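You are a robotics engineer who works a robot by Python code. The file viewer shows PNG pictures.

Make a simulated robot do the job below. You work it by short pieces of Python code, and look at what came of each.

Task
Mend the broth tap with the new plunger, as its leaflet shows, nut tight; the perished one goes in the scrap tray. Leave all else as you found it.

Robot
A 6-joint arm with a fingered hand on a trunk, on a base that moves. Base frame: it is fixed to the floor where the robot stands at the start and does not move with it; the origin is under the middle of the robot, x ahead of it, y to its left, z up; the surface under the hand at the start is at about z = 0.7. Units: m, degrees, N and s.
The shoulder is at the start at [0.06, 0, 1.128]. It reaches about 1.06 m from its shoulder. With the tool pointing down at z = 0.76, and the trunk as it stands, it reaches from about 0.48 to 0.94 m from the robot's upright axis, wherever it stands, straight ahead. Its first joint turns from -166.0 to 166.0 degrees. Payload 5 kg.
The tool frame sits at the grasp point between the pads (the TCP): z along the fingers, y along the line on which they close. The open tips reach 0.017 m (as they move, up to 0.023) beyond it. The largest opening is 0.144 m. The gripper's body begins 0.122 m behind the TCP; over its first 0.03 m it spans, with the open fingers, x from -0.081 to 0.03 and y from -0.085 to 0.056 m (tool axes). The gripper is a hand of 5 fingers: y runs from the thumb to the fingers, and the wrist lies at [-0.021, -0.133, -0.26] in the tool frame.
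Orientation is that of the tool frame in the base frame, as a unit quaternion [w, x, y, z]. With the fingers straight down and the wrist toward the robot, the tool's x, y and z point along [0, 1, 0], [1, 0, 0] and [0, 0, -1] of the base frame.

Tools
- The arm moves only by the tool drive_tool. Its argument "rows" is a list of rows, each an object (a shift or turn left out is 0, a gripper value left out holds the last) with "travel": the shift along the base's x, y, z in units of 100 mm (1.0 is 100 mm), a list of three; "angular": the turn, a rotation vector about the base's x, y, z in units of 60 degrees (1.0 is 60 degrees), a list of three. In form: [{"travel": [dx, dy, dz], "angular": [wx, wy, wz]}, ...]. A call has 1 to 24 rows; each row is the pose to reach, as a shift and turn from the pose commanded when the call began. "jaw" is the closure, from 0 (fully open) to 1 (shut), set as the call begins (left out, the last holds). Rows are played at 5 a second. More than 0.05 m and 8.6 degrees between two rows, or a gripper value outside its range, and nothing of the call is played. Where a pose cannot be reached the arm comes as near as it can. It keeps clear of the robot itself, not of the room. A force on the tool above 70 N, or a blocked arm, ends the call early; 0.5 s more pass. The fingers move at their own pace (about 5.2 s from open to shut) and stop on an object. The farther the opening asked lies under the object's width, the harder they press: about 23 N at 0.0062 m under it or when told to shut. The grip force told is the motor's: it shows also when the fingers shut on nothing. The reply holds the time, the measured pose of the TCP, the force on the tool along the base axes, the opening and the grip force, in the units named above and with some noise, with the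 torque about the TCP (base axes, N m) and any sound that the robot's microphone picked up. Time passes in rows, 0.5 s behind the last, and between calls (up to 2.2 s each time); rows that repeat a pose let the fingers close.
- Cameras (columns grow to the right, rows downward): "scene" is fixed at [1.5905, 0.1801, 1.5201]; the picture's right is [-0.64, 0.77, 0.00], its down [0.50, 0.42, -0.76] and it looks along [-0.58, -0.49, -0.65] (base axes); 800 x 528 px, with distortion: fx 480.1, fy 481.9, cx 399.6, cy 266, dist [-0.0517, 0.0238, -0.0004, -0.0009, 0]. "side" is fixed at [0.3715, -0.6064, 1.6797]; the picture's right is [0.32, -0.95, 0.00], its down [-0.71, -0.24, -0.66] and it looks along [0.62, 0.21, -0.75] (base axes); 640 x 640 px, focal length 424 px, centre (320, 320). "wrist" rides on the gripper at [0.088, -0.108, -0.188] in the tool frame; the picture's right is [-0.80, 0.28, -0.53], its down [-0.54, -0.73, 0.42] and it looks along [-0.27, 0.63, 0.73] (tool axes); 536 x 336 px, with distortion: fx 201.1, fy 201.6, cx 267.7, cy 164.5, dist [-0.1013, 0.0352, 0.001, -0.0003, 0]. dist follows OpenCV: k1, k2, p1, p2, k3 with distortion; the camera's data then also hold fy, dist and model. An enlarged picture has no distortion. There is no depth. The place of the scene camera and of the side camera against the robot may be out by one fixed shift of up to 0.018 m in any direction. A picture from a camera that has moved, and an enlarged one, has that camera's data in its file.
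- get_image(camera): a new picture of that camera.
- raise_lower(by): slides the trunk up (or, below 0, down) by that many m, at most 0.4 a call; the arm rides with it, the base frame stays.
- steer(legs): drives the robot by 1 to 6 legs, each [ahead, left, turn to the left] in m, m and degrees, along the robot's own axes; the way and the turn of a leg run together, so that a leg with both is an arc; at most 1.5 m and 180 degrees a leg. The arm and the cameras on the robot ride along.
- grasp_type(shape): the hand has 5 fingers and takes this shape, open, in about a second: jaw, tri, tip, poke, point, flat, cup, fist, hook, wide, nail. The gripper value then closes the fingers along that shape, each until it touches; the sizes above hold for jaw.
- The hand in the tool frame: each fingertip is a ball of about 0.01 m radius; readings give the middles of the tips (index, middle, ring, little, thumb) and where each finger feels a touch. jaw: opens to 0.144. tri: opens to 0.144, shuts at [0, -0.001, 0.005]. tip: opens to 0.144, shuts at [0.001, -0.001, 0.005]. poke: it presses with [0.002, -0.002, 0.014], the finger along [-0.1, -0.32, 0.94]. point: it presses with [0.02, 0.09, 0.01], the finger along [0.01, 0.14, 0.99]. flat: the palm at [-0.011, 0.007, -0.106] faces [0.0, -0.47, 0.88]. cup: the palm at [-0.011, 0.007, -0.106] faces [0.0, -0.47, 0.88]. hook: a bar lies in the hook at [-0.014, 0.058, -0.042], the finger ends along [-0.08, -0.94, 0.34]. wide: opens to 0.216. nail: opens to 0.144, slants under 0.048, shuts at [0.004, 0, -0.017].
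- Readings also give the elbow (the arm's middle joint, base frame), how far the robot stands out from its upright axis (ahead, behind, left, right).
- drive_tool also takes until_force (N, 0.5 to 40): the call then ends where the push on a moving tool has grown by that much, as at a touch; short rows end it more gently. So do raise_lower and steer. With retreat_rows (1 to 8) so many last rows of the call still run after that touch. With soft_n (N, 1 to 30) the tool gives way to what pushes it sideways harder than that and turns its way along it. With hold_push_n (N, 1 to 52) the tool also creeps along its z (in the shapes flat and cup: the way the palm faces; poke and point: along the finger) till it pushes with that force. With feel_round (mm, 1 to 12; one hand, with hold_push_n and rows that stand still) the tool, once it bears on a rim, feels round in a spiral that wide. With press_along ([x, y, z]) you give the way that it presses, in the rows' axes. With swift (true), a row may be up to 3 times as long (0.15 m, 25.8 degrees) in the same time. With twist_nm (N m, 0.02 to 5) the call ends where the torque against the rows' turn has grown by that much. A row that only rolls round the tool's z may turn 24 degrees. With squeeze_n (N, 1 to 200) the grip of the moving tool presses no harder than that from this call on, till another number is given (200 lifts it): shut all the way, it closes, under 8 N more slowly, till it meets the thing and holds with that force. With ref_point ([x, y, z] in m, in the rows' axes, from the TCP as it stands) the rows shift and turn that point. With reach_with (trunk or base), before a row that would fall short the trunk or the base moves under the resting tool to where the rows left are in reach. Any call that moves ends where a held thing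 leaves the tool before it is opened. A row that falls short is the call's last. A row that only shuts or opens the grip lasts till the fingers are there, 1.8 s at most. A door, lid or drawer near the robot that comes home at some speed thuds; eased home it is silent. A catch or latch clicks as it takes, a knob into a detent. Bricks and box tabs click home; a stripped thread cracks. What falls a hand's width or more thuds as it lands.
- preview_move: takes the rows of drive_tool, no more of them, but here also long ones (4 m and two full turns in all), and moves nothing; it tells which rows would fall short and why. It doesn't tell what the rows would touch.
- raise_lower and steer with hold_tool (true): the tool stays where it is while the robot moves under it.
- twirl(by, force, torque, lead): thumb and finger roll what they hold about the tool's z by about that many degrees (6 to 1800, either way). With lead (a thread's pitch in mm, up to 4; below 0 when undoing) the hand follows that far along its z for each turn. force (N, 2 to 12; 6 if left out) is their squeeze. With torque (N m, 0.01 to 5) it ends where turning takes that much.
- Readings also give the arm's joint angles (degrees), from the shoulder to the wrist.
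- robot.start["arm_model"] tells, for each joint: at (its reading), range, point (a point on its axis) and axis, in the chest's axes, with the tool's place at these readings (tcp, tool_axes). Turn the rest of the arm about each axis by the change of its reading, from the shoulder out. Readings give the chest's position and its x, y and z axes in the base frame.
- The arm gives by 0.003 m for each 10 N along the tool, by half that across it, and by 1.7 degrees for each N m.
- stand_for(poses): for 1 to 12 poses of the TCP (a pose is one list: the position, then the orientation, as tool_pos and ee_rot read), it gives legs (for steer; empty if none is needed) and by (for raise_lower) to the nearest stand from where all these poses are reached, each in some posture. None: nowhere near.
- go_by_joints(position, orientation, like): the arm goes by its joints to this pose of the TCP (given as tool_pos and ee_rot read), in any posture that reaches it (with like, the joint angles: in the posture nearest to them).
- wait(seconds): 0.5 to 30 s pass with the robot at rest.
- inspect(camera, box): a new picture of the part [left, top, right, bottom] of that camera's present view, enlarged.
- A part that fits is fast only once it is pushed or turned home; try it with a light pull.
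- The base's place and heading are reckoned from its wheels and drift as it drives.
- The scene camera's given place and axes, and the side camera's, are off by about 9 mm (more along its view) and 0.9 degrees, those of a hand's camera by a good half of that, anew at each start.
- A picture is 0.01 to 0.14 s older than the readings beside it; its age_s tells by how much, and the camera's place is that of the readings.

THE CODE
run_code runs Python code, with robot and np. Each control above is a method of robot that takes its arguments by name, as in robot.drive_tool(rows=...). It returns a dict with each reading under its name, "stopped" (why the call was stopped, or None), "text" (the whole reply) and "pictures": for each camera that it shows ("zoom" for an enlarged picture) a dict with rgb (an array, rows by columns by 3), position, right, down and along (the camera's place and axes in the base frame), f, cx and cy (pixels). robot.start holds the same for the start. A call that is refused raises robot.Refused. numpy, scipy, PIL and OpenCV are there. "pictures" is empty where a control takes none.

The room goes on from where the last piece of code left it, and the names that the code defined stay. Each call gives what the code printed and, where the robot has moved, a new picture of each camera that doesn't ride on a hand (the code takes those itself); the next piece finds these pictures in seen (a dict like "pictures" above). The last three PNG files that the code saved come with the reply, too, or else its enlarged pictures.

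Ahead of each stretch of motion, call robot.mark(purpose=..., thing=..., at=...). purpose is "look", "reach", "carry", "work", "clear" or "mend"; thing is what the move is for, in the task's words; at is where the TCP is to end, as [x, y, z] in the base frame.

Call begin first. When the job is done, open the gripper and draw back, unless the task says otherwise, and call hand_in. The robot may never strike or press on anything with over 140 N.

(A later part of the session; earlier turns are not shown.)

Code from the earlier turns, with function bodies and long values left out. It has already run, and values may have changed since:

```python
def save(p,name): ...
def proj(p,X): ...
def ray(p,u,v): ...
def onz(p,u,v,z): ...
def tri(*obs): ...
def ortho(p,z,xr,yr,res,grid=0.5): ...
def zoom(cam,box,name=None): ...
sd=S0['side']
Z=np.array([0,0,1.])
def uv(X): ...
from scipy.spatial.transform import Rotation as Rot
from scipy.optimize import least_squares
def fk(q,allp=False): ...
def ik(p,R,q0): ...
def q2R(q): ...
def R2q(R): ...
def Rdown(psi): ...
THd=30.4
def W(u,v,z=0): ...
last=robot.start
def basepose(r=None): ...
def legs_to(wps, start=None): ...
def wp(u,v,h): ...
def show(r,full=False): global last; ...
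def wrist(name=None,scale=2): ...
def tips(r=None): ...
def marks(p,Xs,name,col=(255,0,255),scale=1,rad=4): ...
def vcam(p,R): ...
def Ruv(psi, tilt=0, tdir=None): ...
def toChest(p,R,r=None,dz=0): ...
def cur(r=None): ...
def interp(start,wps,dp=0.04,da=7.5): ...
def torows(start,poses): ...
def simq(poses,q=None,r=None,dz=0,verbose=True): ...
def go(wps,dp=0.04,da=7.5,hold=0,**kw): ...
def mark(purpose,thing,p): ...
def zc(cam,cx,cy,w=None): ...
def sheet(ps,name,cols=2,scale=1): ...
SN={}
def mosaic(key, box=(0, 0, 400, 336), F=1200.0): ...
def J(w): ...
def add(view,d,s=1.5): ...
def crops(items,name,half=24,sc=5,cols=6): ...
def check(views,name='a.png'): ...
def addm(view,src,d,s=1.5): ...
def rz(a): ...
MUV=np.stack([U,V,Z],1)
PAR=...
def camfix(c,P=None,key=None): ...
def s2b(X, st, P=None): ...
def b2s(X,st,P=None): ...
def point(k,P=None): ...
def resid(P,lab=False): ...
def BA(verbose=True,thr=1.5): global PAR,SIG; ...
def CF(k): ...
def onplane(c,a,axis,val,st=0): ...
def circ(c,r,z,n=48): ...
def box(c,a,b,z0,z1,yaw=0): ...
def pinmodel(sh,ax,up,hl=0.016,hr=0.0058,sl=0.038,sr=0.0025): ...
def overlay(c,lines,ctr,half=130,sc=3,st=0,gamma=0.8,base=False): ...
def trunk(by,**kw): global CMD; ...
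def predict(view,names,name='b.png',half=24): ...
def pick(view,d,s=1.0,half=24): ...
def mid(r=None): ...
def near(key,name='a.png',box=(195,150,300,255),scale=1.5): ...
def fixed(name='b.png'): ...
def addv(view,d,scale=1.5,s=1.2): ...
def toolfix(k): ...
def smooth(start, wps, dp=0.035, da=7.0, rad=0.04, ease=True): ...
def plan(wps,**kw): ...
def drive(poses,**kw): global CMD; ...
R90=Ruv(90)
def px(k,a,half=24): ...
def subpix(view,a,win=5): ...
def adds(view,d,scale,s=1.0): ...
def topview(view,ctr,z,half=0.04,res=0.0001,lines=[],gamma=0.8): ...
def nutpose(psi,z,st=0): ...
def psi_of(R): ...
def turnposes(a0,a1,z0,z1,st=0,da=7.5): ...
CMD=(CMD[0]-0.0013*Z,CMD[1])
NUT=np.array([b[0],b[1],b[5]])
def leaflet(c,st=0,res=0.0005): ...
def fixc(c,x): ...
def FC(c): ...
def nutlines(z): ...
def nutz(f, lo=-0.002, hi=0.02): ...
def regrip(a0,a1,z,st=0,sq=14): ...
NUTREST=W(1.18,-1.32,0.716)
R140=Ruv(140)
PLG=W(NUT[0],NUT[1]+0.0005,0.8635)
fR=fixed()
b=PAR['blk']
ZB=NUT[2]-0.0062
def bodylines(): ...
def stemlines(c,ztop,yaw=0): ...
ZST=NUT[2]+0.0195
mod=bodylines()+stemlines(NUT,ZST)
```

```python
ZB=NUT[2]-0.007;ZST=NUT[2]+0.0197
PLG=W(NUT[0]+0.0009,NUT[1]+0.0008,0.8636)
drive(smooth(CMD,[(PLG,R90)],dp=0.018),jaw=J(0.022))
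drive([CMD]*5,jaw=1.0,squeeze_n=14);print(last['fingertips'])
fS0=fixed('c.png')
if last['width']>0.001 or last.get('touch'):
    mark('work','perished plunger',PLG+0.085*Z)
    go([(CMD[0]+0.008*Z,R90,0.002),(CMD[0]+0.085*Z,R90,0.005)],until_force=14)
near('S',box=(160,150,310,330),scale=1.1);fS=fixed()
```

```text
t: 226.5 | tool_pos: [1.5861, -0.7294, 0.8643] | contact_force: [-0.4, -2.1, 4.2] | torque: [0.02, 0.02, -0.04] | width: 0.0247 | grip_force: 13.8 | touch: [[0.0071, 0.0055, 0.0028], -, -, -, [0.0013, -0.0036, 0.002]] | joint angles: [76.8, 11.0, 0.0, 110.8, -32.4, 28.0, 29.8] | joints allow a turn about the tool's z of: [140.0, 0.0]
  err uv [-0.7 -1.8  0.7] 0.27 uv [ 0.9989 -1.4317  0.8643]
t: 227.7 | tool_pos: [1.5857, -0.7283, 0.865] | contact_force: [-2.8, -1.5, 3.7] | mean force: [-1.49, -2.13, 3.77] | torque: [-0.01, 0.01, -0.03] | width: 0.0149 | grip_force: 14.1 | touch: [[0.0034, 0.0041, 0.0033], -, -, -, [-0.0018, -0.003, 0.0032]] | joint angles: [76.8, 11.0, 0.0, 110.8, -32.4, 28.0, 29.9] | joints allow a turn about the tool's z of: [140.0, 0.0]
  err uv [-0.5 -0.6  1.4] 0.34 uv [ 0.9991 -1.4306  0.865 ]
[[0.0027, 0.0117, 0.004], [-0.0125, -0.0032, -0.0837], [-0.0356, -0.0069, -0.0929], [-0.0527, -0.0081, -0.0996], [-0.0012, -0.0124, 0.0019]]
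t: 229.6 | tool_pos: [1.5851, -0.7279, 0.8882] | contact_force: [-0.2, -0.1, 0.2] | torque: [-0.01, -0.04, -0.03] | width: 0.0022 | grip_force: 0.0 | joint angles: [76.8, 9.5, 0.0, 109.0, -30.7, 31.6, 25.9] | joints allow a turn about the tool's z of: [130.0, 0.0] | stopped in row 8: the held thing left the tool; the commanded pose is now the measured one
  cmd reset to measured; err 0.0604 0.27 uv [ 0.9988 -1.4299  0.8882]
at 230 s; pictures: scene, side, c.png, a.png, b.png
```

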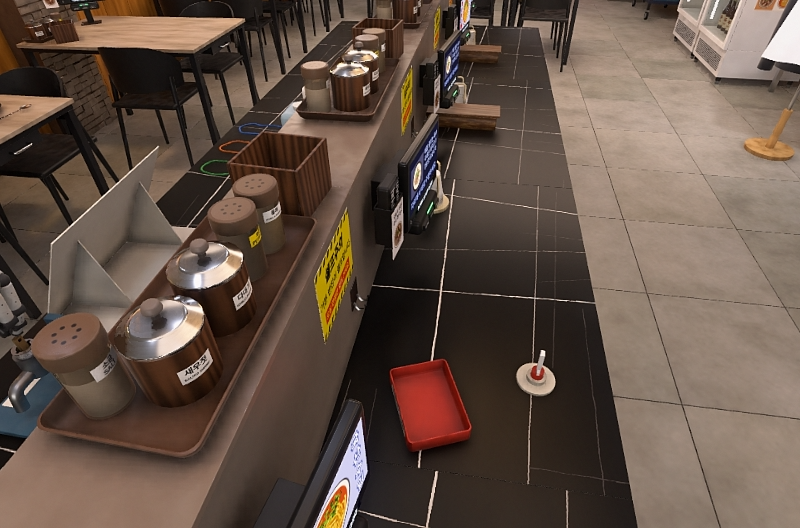

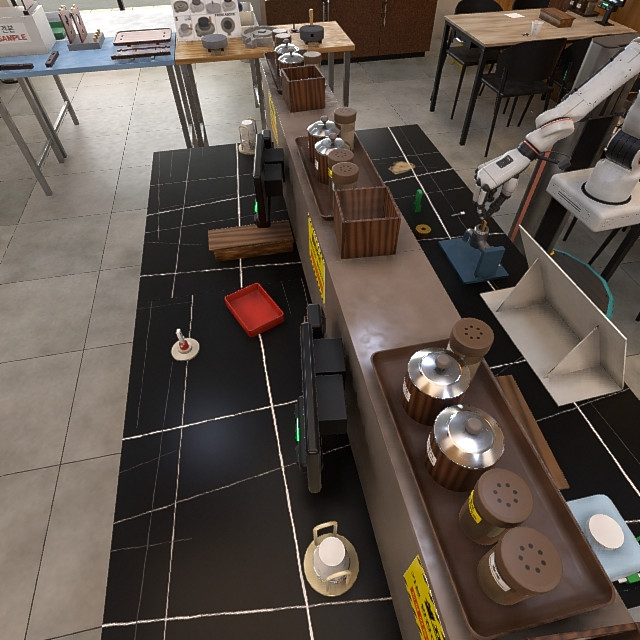

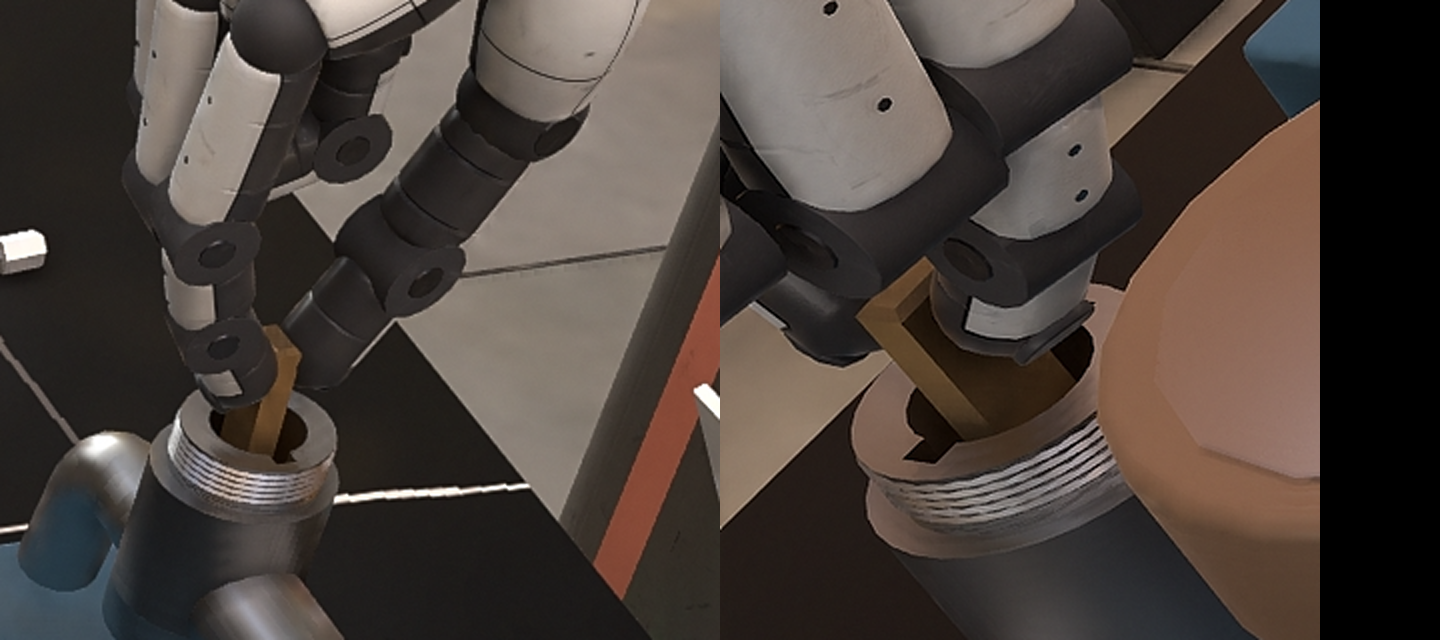

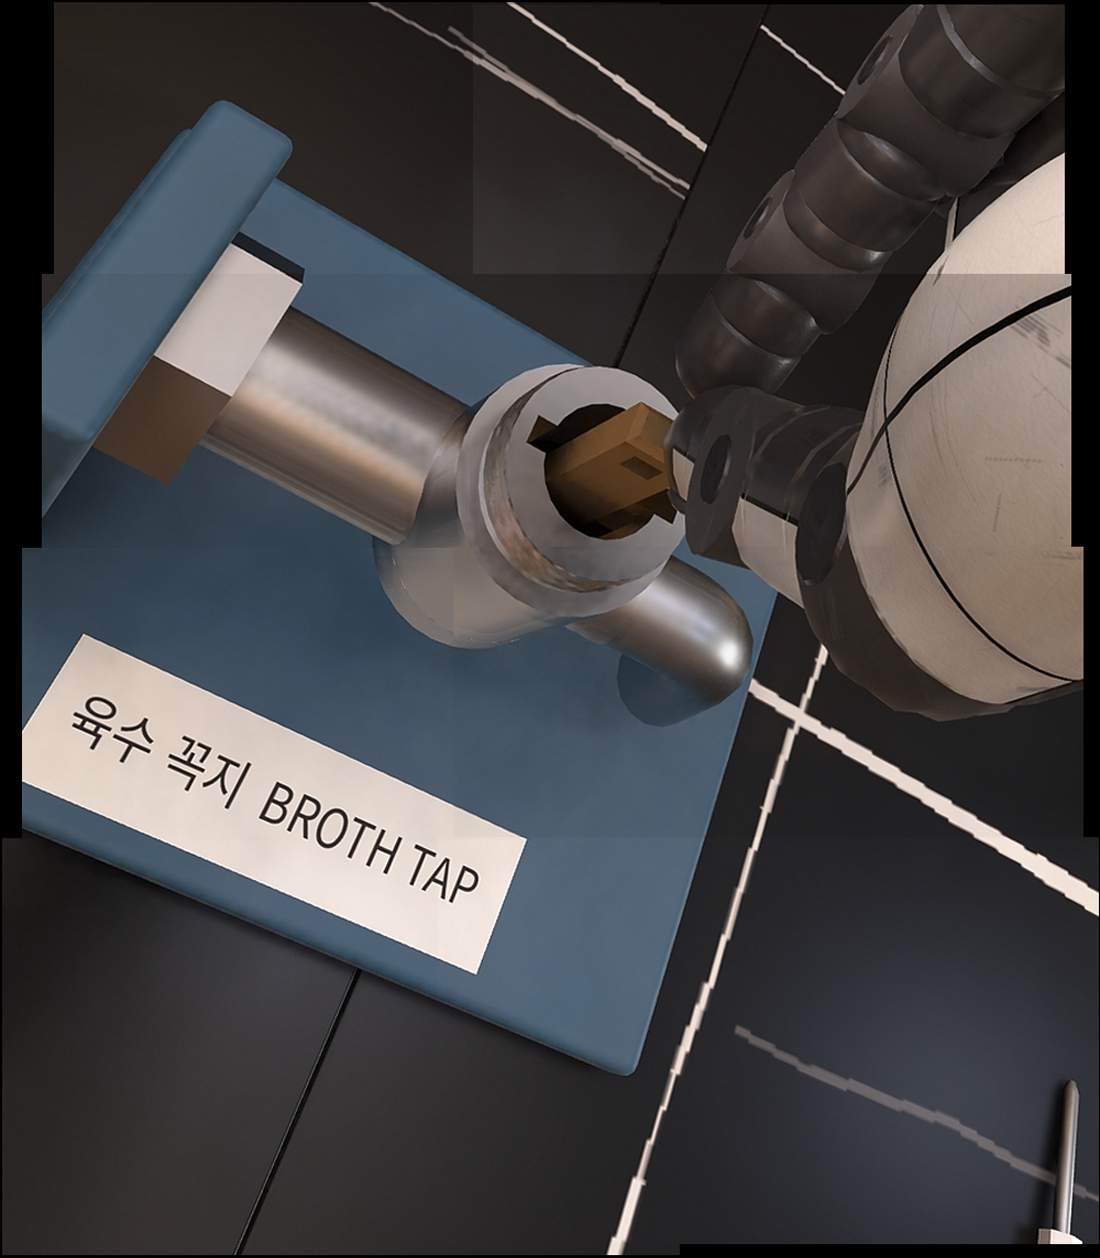

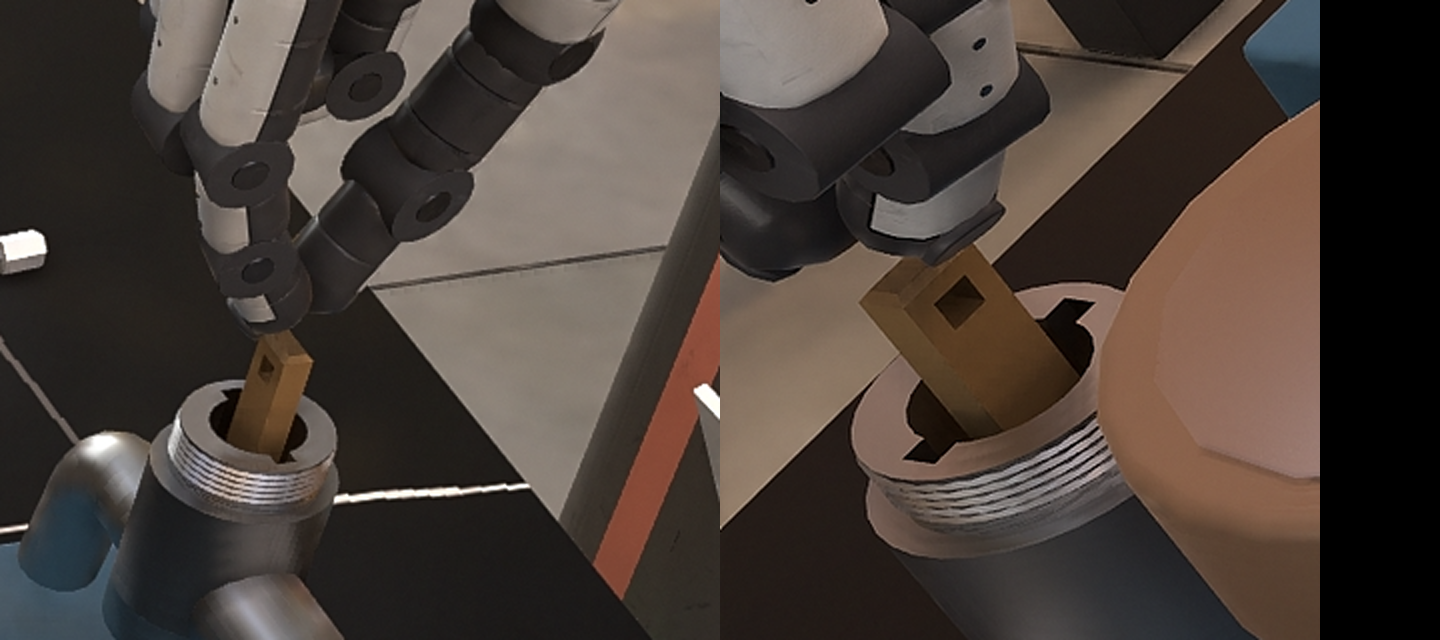

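```python
print(SN['R']['ft'],SN['I']['ft'],sep='\n');print(last['text']);print(J(0.022),J(0.028))
```

```text
[[ 0.0062  0.0231  0.0058]
 [-0.0161 -0.0052 -0.0663]
 [-0.0348 -0.0095 -0.0785]
 [-0.0519 -0.0107 -0.0875]
 [ 0.0003 -0.025   0.0033]]
[[-0.0005  0.0279  0.0046]
 [-0.0119 -0.0046 -0.0671]
 [-0.0349 -0.0104 -0.0785]
 [-0.0515 -0.0121 -0.0874]
 [ 0.0002 -0.0291  0.0036]]
t: 229.6
tool_pos: [1.5851, -0.7279, 0.8882]
ee_rot: [-0.001, -0.263, 0.965, 0.002]
contact_force: [-0.2, -0.1, 0.2]
torque: [-0.01, -0.04, -0.03]
width: 0.0022
grip_force: 0.0
shape: tip
fingertips: [[0.0015, 0.0115, 0.0057], [-0.0132, -0.0059, -0.0705], [-0.0363, -0.01, -0.0814], [-0.0519, -0.0119, -0.0894], [-0.0002, -0.0104, 0.0042]]
joint angles: [76.8, 9.5, 0.0, 109.0, -30.7, 31.6, 25.9]
elbow: [1.9496, -1.0891, 1.311]
joints allow a turn about the tool's z of: [130.0, 0.0]
trunk travel left (down, up): [-0.377, 0.213]
robot x, y, heading: [2.0736, -1.1268, -145.9]
stands out: [0.319, 0.319, 0.319, 0.659]
chest position: [2.071, -1.1233, 0.967]
chest axes: [[-0.8285, -0.5599, 0.0001], [0.5599, -0.8285, 0.001], [-0.0004, 0.0009, 1.0]]
stopped in row 8: the held thing left the tool; the commanded pose is now the measured one
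0.8472222222222222 0.8055555555555556
at 230 s; pictures: none, as the robot has not moved
```

```python
adds('S',{'L1':(83,634),'L2':(527,839),'L3':(477,974),'hex2':(231,397),'hex3':(303,283),'Cg':(448,28),'Cw':(761,26),'Cge':(735,1029),'Cx':(800,717)},1.1)
BA(False);pt=toolfix('S')[0];print(pt@MUV)
CMD=(pt,R90)
PLG=W(NUT[0]+0.0006,NUT[1]+0.0003,0.8625)
mark('mend','perished plunger',PLG)
drive([CMD]*4+smooth(CMD,[(PLG,R90)],dp=0.012),jaw=J(0.024));print(last['fingertips'])
if last['grip_force']<1:
    drive([CMD]*5,jaw=1.0,squeeze_n=20);print(last['fingertips'])
fS0=fixed()
```

```text
[ 0.99963928 -1.429471    0.88797349]
t: 232.1 | tool_pos: [1.5865, -0.7289, 0.8626] | contact_force: [-0.8, -0.3, 0.1] | torque: [-0.01, 0.04, -0.04] | width: 0.0244 | grip_force: 0.1 | joint angles: [76.7, 11.1, 0.0, 110.9, -32.6, 27.9, 30.2] | joints allow a turn about the tool's z of: [140.0, 0.0]
  err uv [ 0.2 -1.   0.1] 0.27 uv [ 0.9995 -1.4315  0.8626]
[[0.0012, 0.0203, 0.006], [-0.0129, -0.0047, -0.0673], [-0.0364, -0.01, -0.0785], [-0.0523, -0.0128, -0.088], [-0.0007, -0.0237, 0.0038]]
t: 234.6 | tool_pos: [1.5868, -0.7286, 0.8623] | contact_force: [0.0, 0.2, -0.3] | mean force: [0.26, -0.06, 0.01] | torque: [0.07, 0.02, -0.05] | width: 0.0062 | grip_force: 19.7 | touch: [[0.0037, 0.0041, 0.0062], -, -, -, [0.0007, -0.0029, 0.0043]] | joint angles: [76.7, 11.1, 0.0, 111.0, -33.0, 27.9, 30.6] | joints allow a turn about the tool's z of: [140.0, 0.0]
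  err uv [ 0.6 -0.9 -0.2] 0.26 uv [ 0.9999 -1.4314  0.8623]
[[0.0042, 0.0114, 0.0053], [-0.012, -0.0039, -0.0828], [-0.0366, -0.0074, -0.0921], [-0.0514, -0.0078, -0.1005], [0.0014, -0.0111, 0.0041]]
at 235 s; pictures: scene, side, b.png
```

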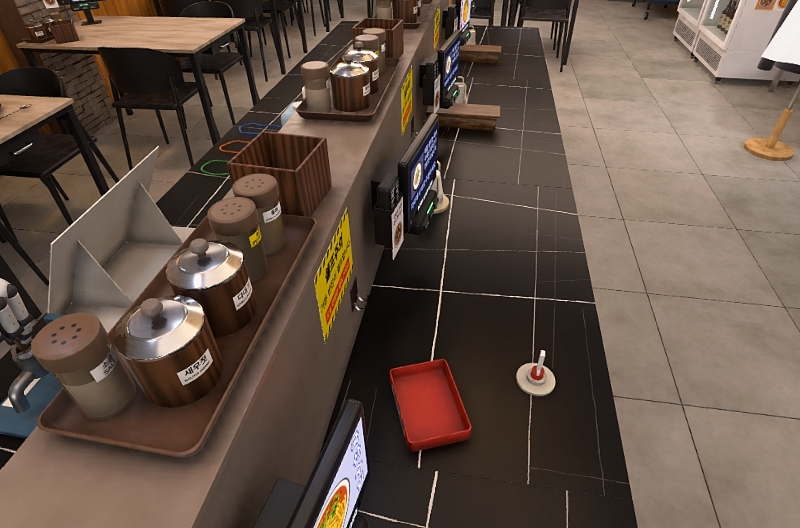

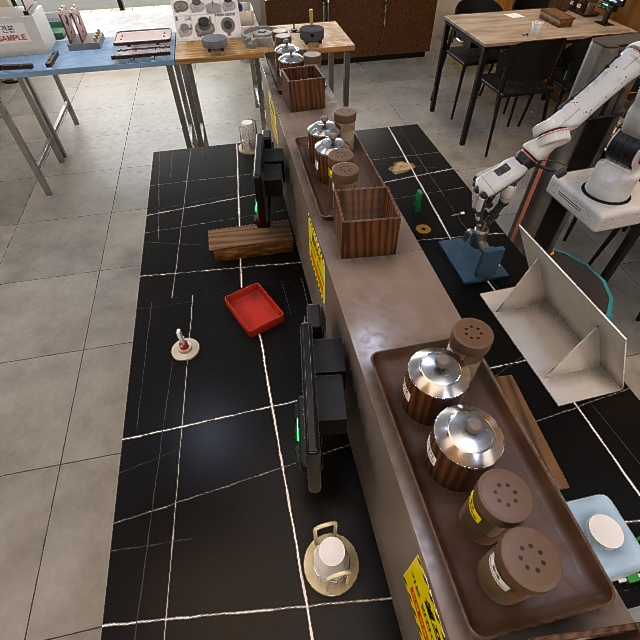

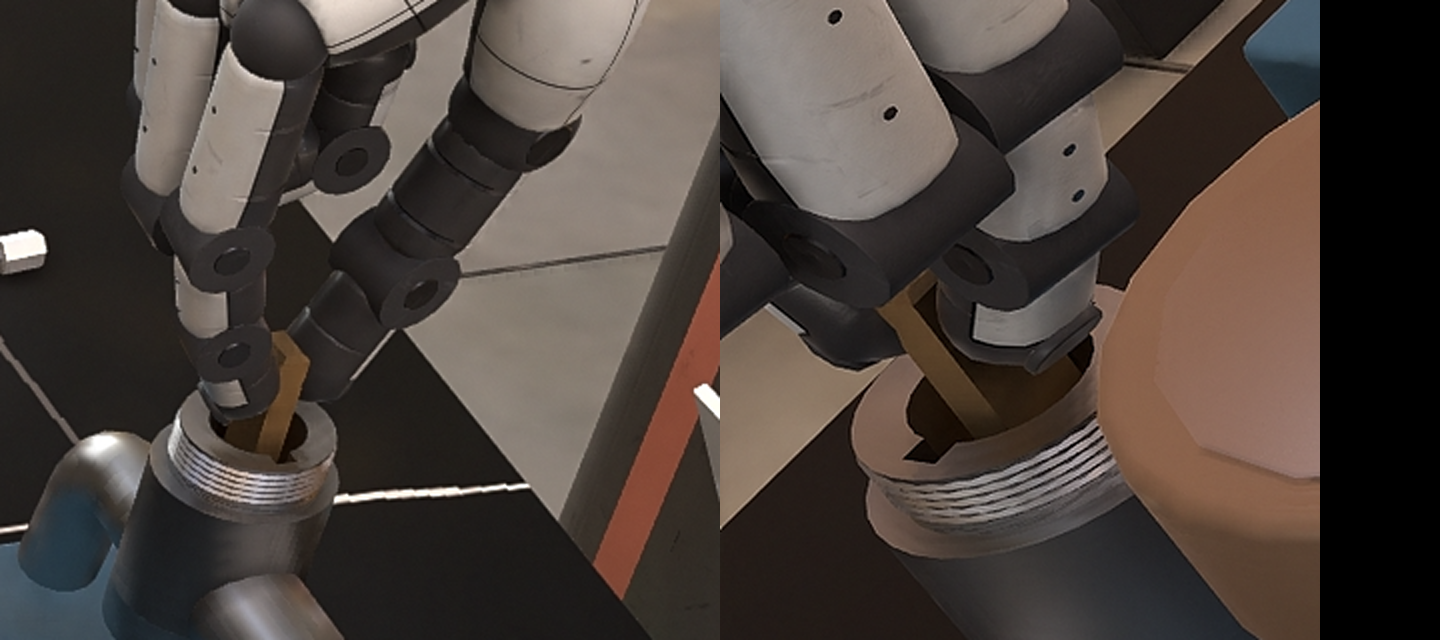

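```python
near('T',None,box=(180,150,310,280))
mod=bodylines()+stemlines(NUT,ZST)
sheet([overlay(CF('T'),mod,NUT,128,2),overlay(FC(fS0[1]),mod,NUT,85,3),overlay(FC(fS0[0]),mod,NUT,51,5)],'a.png',3)
```

```text
at 235 s; pictures: a.png
```

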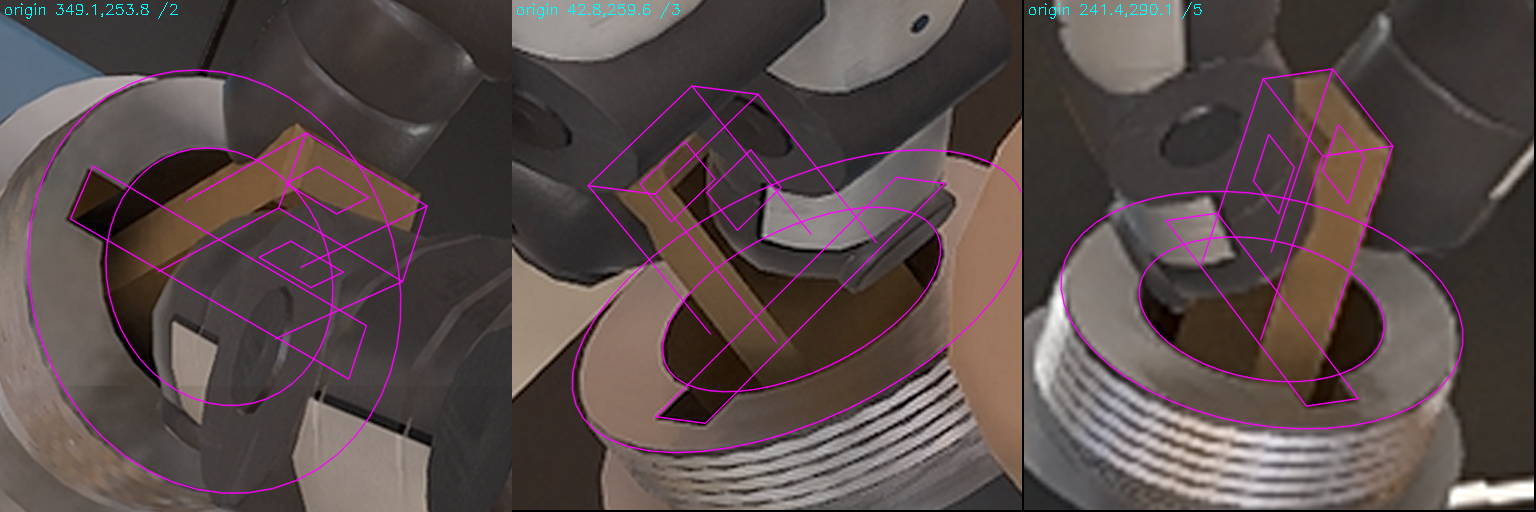

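```python
mark('work','perished plunger',PLG+0.085*Z)
r=go([(CMD[0]+W(0.001,0,0.012),R90,0.002)],until_force=14)
if not r['stopped'] and abs(r['contact_force'][2])<3:
    go([(CMD[0]+0.07*Z,R90,0.005)],until_force=10)
near('S2',box=(160,150,310,330),scale=1.1);fS=fixed()
```

```text
t: 236.3 | tool_pos: [1.5868, -0.7292, 0.8744] | contact_force: [0.0, -0.5, -2.0] | torque: [0.03, 0.03, -0.07] | width: 0.0061 | grip_force: 19.8 | touch: [[0.0039, 0.004, 0.0065], -, -, -, [-0.0001, -0.003, 0.0041]] | joint angles: [76.8, 10.1, 0.0, 110.3, -31.8, 29.5, 28.5] | joints allow a turn about the tool's z of: [140.0, 0.0]
  err uv [-0.7 -1.4 -0.1] 0.29 uv [ 0.9996 -1.4319  0.8744]
t: 239.6 | tool_pos: [1.5865, -0.7291, 0.9443] | contact_force: [0.5, -0.5, -0.4] | torque: [0.01, 0.0, 0.01] | width: 0.0061 | grip_force: 20.4 | touch: [[0.0032, 0.0054, 0.005], -, -, -, [0.0014, -0.0033, 0.0035]] | joint angles: [76.8, 6.3, 0.0, 104.7, -28.4, 39.9, 18.5] | joints allow a turn about the tool's z of: [120.0, -130.0]
  err uv [-0.9 -1.2 -0.2] 0.21 uv [ 0.9994 -1.4317  0.9443]
at 240 s; pictures: scene, side, a.png, b.png
```

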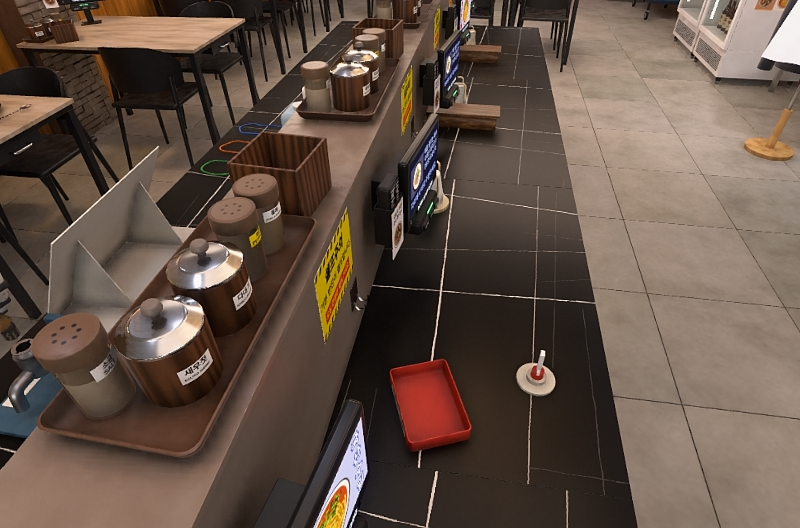

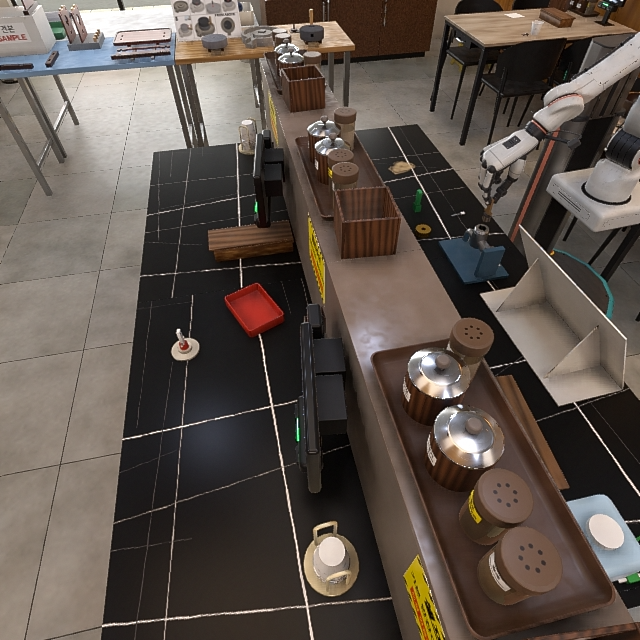

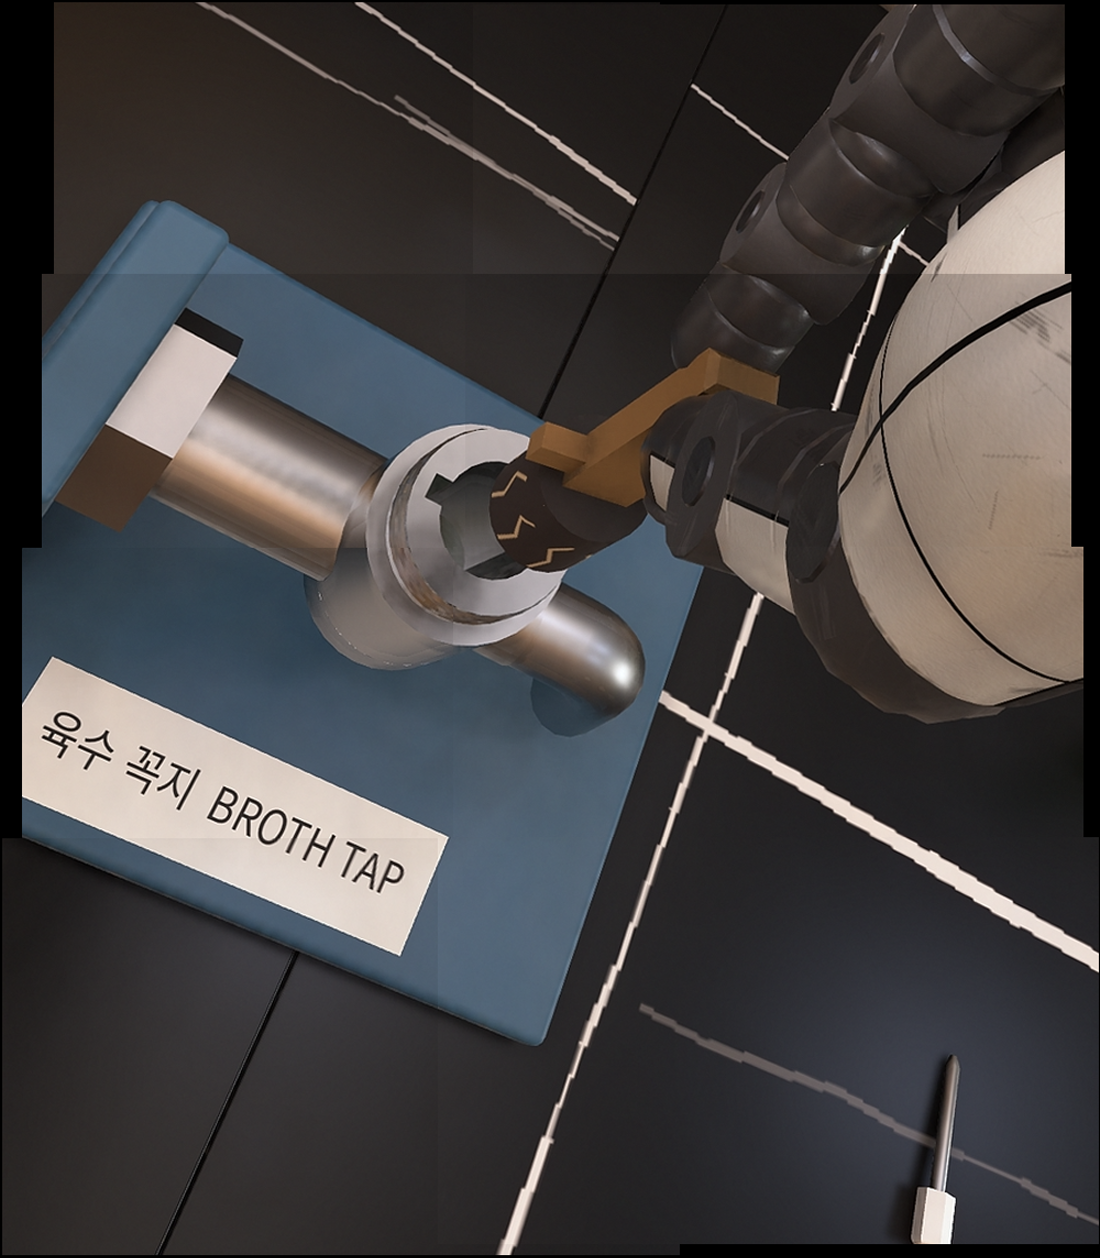

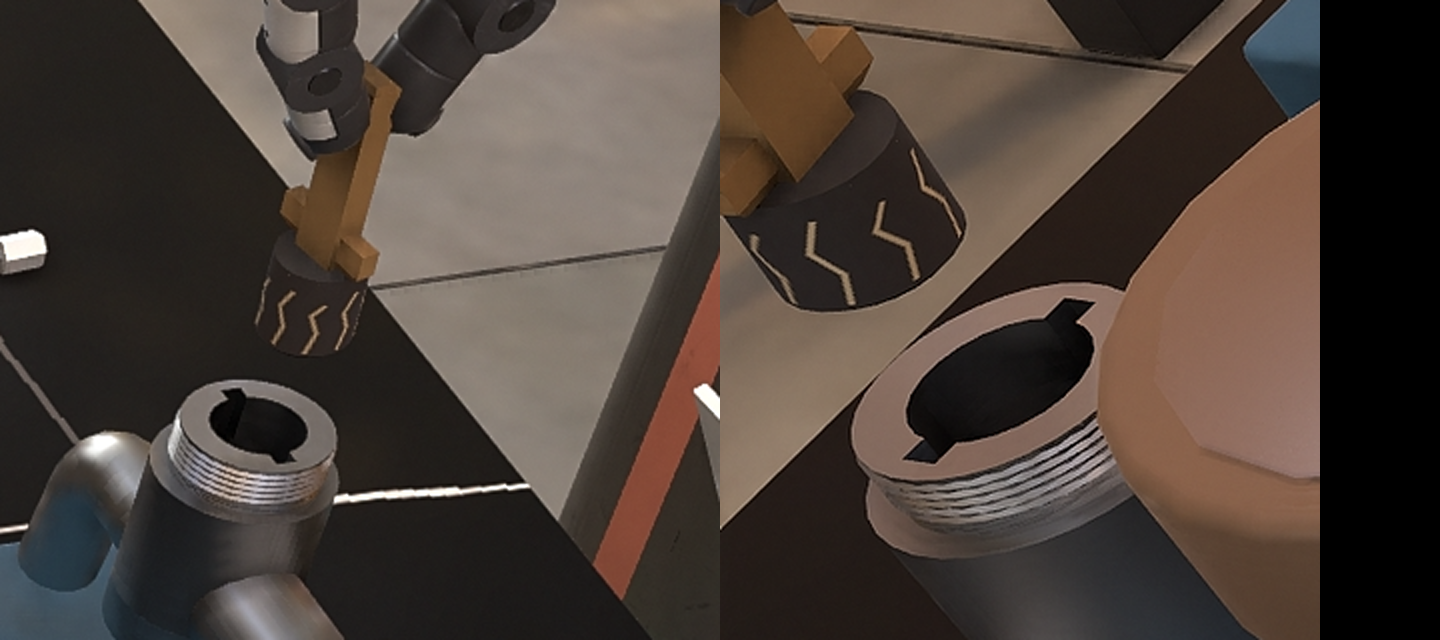

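```python
adds('S2',{'L1':(52,656),'L2':(449,837),'L3':(401,956),'hex2':(171,458),'hex3':(238,358),'Cg':(394,96),'Cw':(691,85),'Cge':(639,1007),'Cx':(711,726)},1.1)
BA(False)
def un(a,s): return ((a[0]+.5)/s-.5,(a[1]+.5)/s-.5)
def fsd(a): x=un(a,2);return (x[0]+160,x[1]+140)
def fsc(a): x=un((a[0]-720,a[1]),2);return (x[0],x[1]+170)
def plpt(n,d):
    sg={'m':-1,'p':1};a,b_=sg[n[-2]],sg[n[-1]]
    return np.array({'lt':[a*d[0],b_*d[1],d[2]],'lb':[a*d[0],b_*d[1],d[3]],'st':[a*0.007,b_*0.004,-0.0012],'sb':[a*0.007,b_*0.004,d[4]]}[n[:2]])
cS=CF('S2');c1_=FC(fS[0]);c2_=FC(fS[1])
ob=[(cS,'ltmp',un((547,422),1.1)),(cS,'ltmm',un((536,448),1.1)),(cS,'stmp',un((711,348),1.1)),(cS,'stpp',un((779,377),1.1)),(cS,'sbmm',un((563,486),1.1)),(cS,'sbpm',un((621,508),1.1)),
(c2_,'ltmp',fsc((853,26))),(c2_,'ltmm',fsc((822,25))),(c2_,'lbmp',fsc((873,57))),(c2_,'sbpp',fsc((797,181))),(c2_,'sbmp',fsc((856,117))),(c1_,'ltmm',fsd((378,252))),(c1_,'lbmp',fsd((357,280))),(c1_,'stmm',fsd((402,92)))]
def f(x): return np.concatenate([proj(c,s2b(x[:3]+Rot.from_rotvec(x[3:6]).apply(plpt(n,x[6:])),0))-a for c,n,a in ob])
s=least_squares(f,np.r_[0.998,-1.431,0.949,0,0,0,0.016,0.0025,-0.036,-0.042,-0.047]);print(np.round(s.x,4),np.degrees(s.x[3:6]),np.round(s.fun,1))
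PD=s.x[6:]
def xf(lines,x): return [x[:3]+Rot.from_rotvec(x[3:6]).apply(l) for l in lines]
def plunger(hb=0.02): return stemlines([0,0],0)+box([0,0],0.007,0.004,PD[4],-0.0012)+box([0,0],PD[0],PD[1],PD[3],PD[2])+[circ([0,0],0.012,PD[4]),circ([0,0],0.012,PD[4]-hb)]
mod=xf(plunger(),s.x);ctr=s.x[:3]-0.04*Z
sheet([overlay(cS,mod,ctr,170,1.5),overlay(c2_,mod,ctr-0.015*Z,85,3),overlay(c1_,mod,ctr,85,3)],'a.png',3)
print(toolfix('S2')[0]@MUV)
```

```text
[ 0.9986 -1.429   0.9491 -0.0799  0.0013  0.1625  0.0165  0.0026 -0.0451 -0.0516 -0.0548] [-4.57733268  0.07569807  9.30823962] [-2.5 -1.1  1.9 -1.3 -0.9  0.4  0.1  0.  -3.2 -0.8  2.  -0.4 -0.   1.  -1.6  0.8 -0.1 -0.  -0.6  1.4 -1.4 -0.4  0.7  0.8 -0.1  0.1 -1.2 -2.1]
[ 1.00018578 -1.43072289  0.94505719]
at 240 s; pictures: a.png
```

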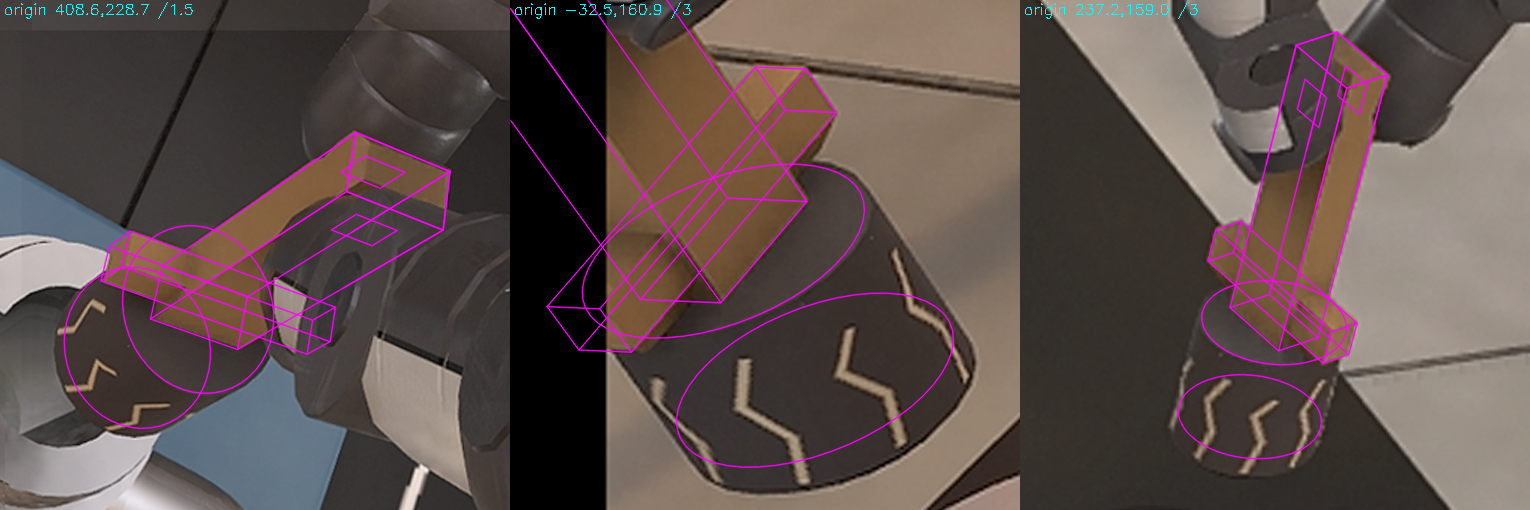

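```python
print(point('Cend2'),point('Cend1'))
STAND0=basepose().copy();Q0=list(last['joint angles'])
def steer(L,**kw):
    global CMD
    b0=basepose();r=robot.steer(legs=L,**kw);show(r);b1=basepose();Rz=rz(b1[2]-b0[2])
    CMD=(Rz@(CMD[0]-np.r_[b0[:2],0])+np.r_[b1[:2],0],Rz@CMD[1])
    print('  base uv',uv(np.r_[b1[:2],0])[:2],round(b1[2]-THd,1),'tool err',np.round((cur()[0]-CMD[0])*1000,1),np.round(np.degrees(Rot.from_matrix(cur()[1]@CMD[1].T).as_rotvec()),2),uv(CMD[0]));return r
mark('carry','perished plunger',W(0.93,-0.69,0.79))
L=legs_to([wp(2.12,-2.045,-176),wp(2.39,-1.98,-184),wp(2.50,-1.70,-193),wp(2.50,-0.9,-193)]);print(np.round(L,3))
steer(L)
w5=wrist('a.png');c=proj(sd,CMD[0]);z=zc('side',c[0]+20,c[1]+30,200);marks(FC(z),tips(),'b.png')
```

```text
[ 2.0467528  -1.61914752  0.70092233] [ 2.04673478 -1.07142434  0.70092233]
[[-0.898  0.088  0.344]
 [-0.27  -0.065 -8.   ]
 [-0.067 -0.293 -9.   ]
 [ 0.18  -0.779  0.   ]]
t: 251.2 | tool_pos: [2.2371, 0.9468, 0.9455] | contact_force: [-0.4, 0.2, -0.3] | torque: [0.0, 0.02, 0.03] | width: 0.0058 | grip_force: 20.1 | touch: [[0.0019, 0.0037, 0.0054], -, -, -, [0.0004, -0.0042, 0.0039]] | joint angles: [76.8, 6.2, 0.0, 104.6, -28.4, 40.0, 18.4]
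  base uv [ 2.453 -0.938] -192.8 tool err [-1.3 -2.3  1. ] [ 0.23  0.03 -0.01] [ 2.411 -0.314  0.945]
at 251 s; pictures: scene, side, a.png, b.png
```

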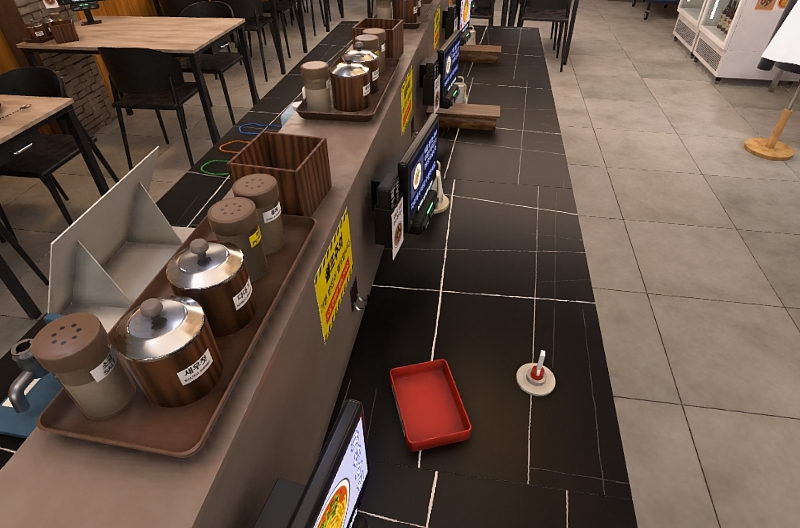

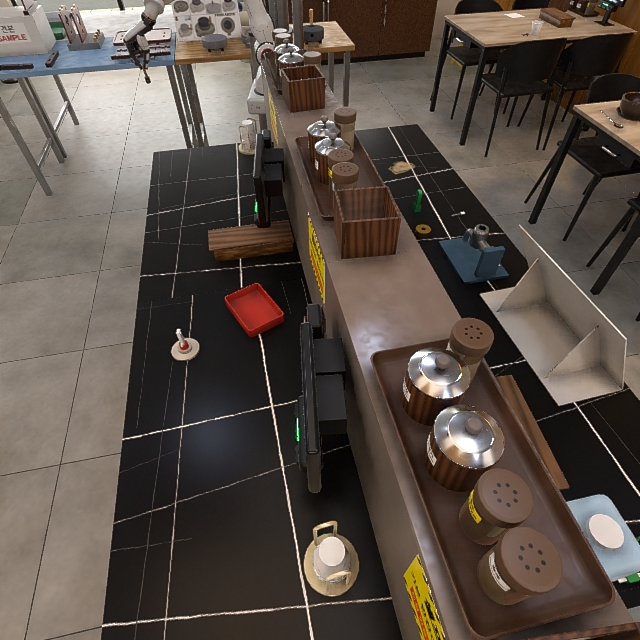

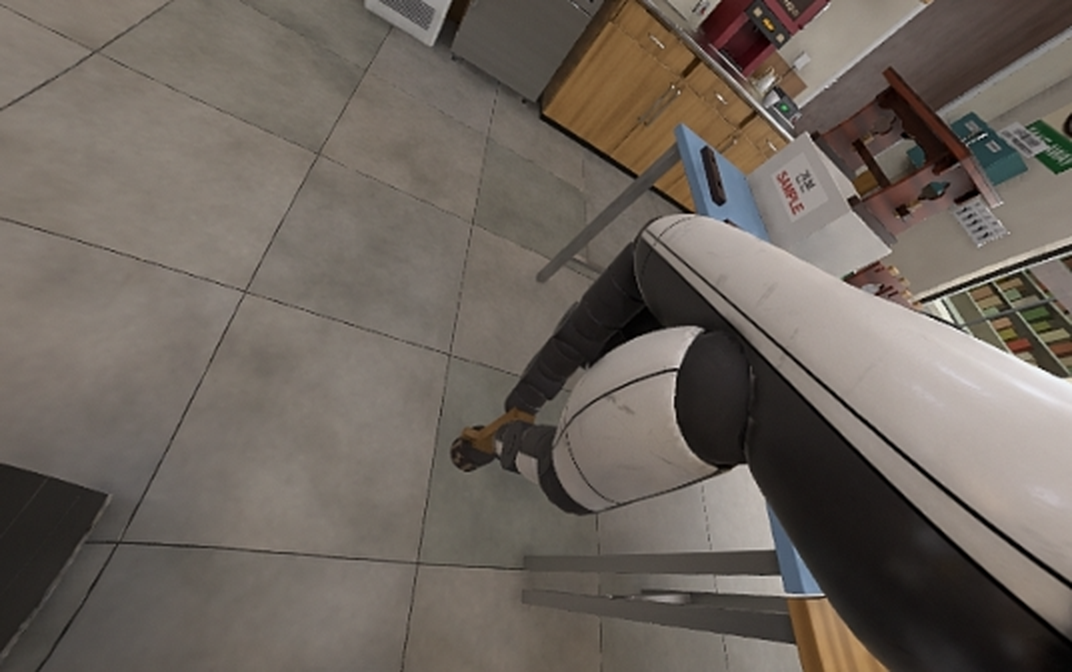

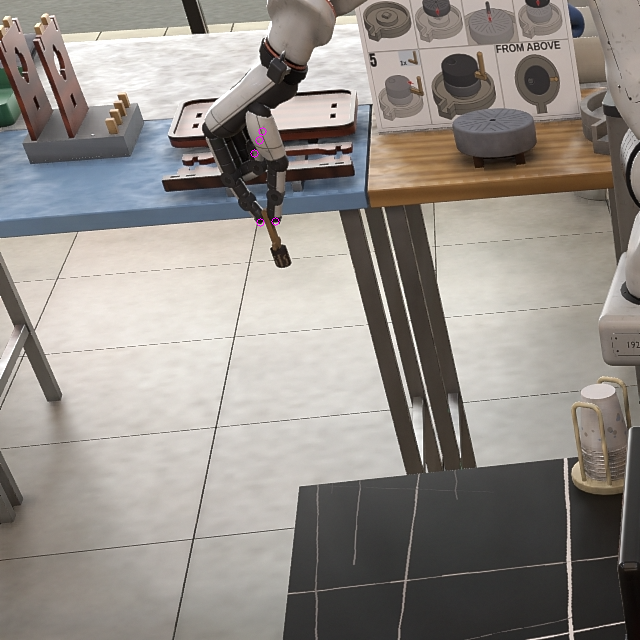

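```python
print('corner',uv(onz(camfix(w5),55,247,0.701)))
zp1=zc('side',184,345);zp2=zc('scene',536,372);zt1=zc('side',254,309);zt2=zc('scene',430,405,170)
sheet([zp1,zp2],'a.png');sheet([zt1,zt2],'b.png')
```

```text
corner [ 2.194 -0.359  0.701]
at 251 s; pictures: a.png, b.png
```

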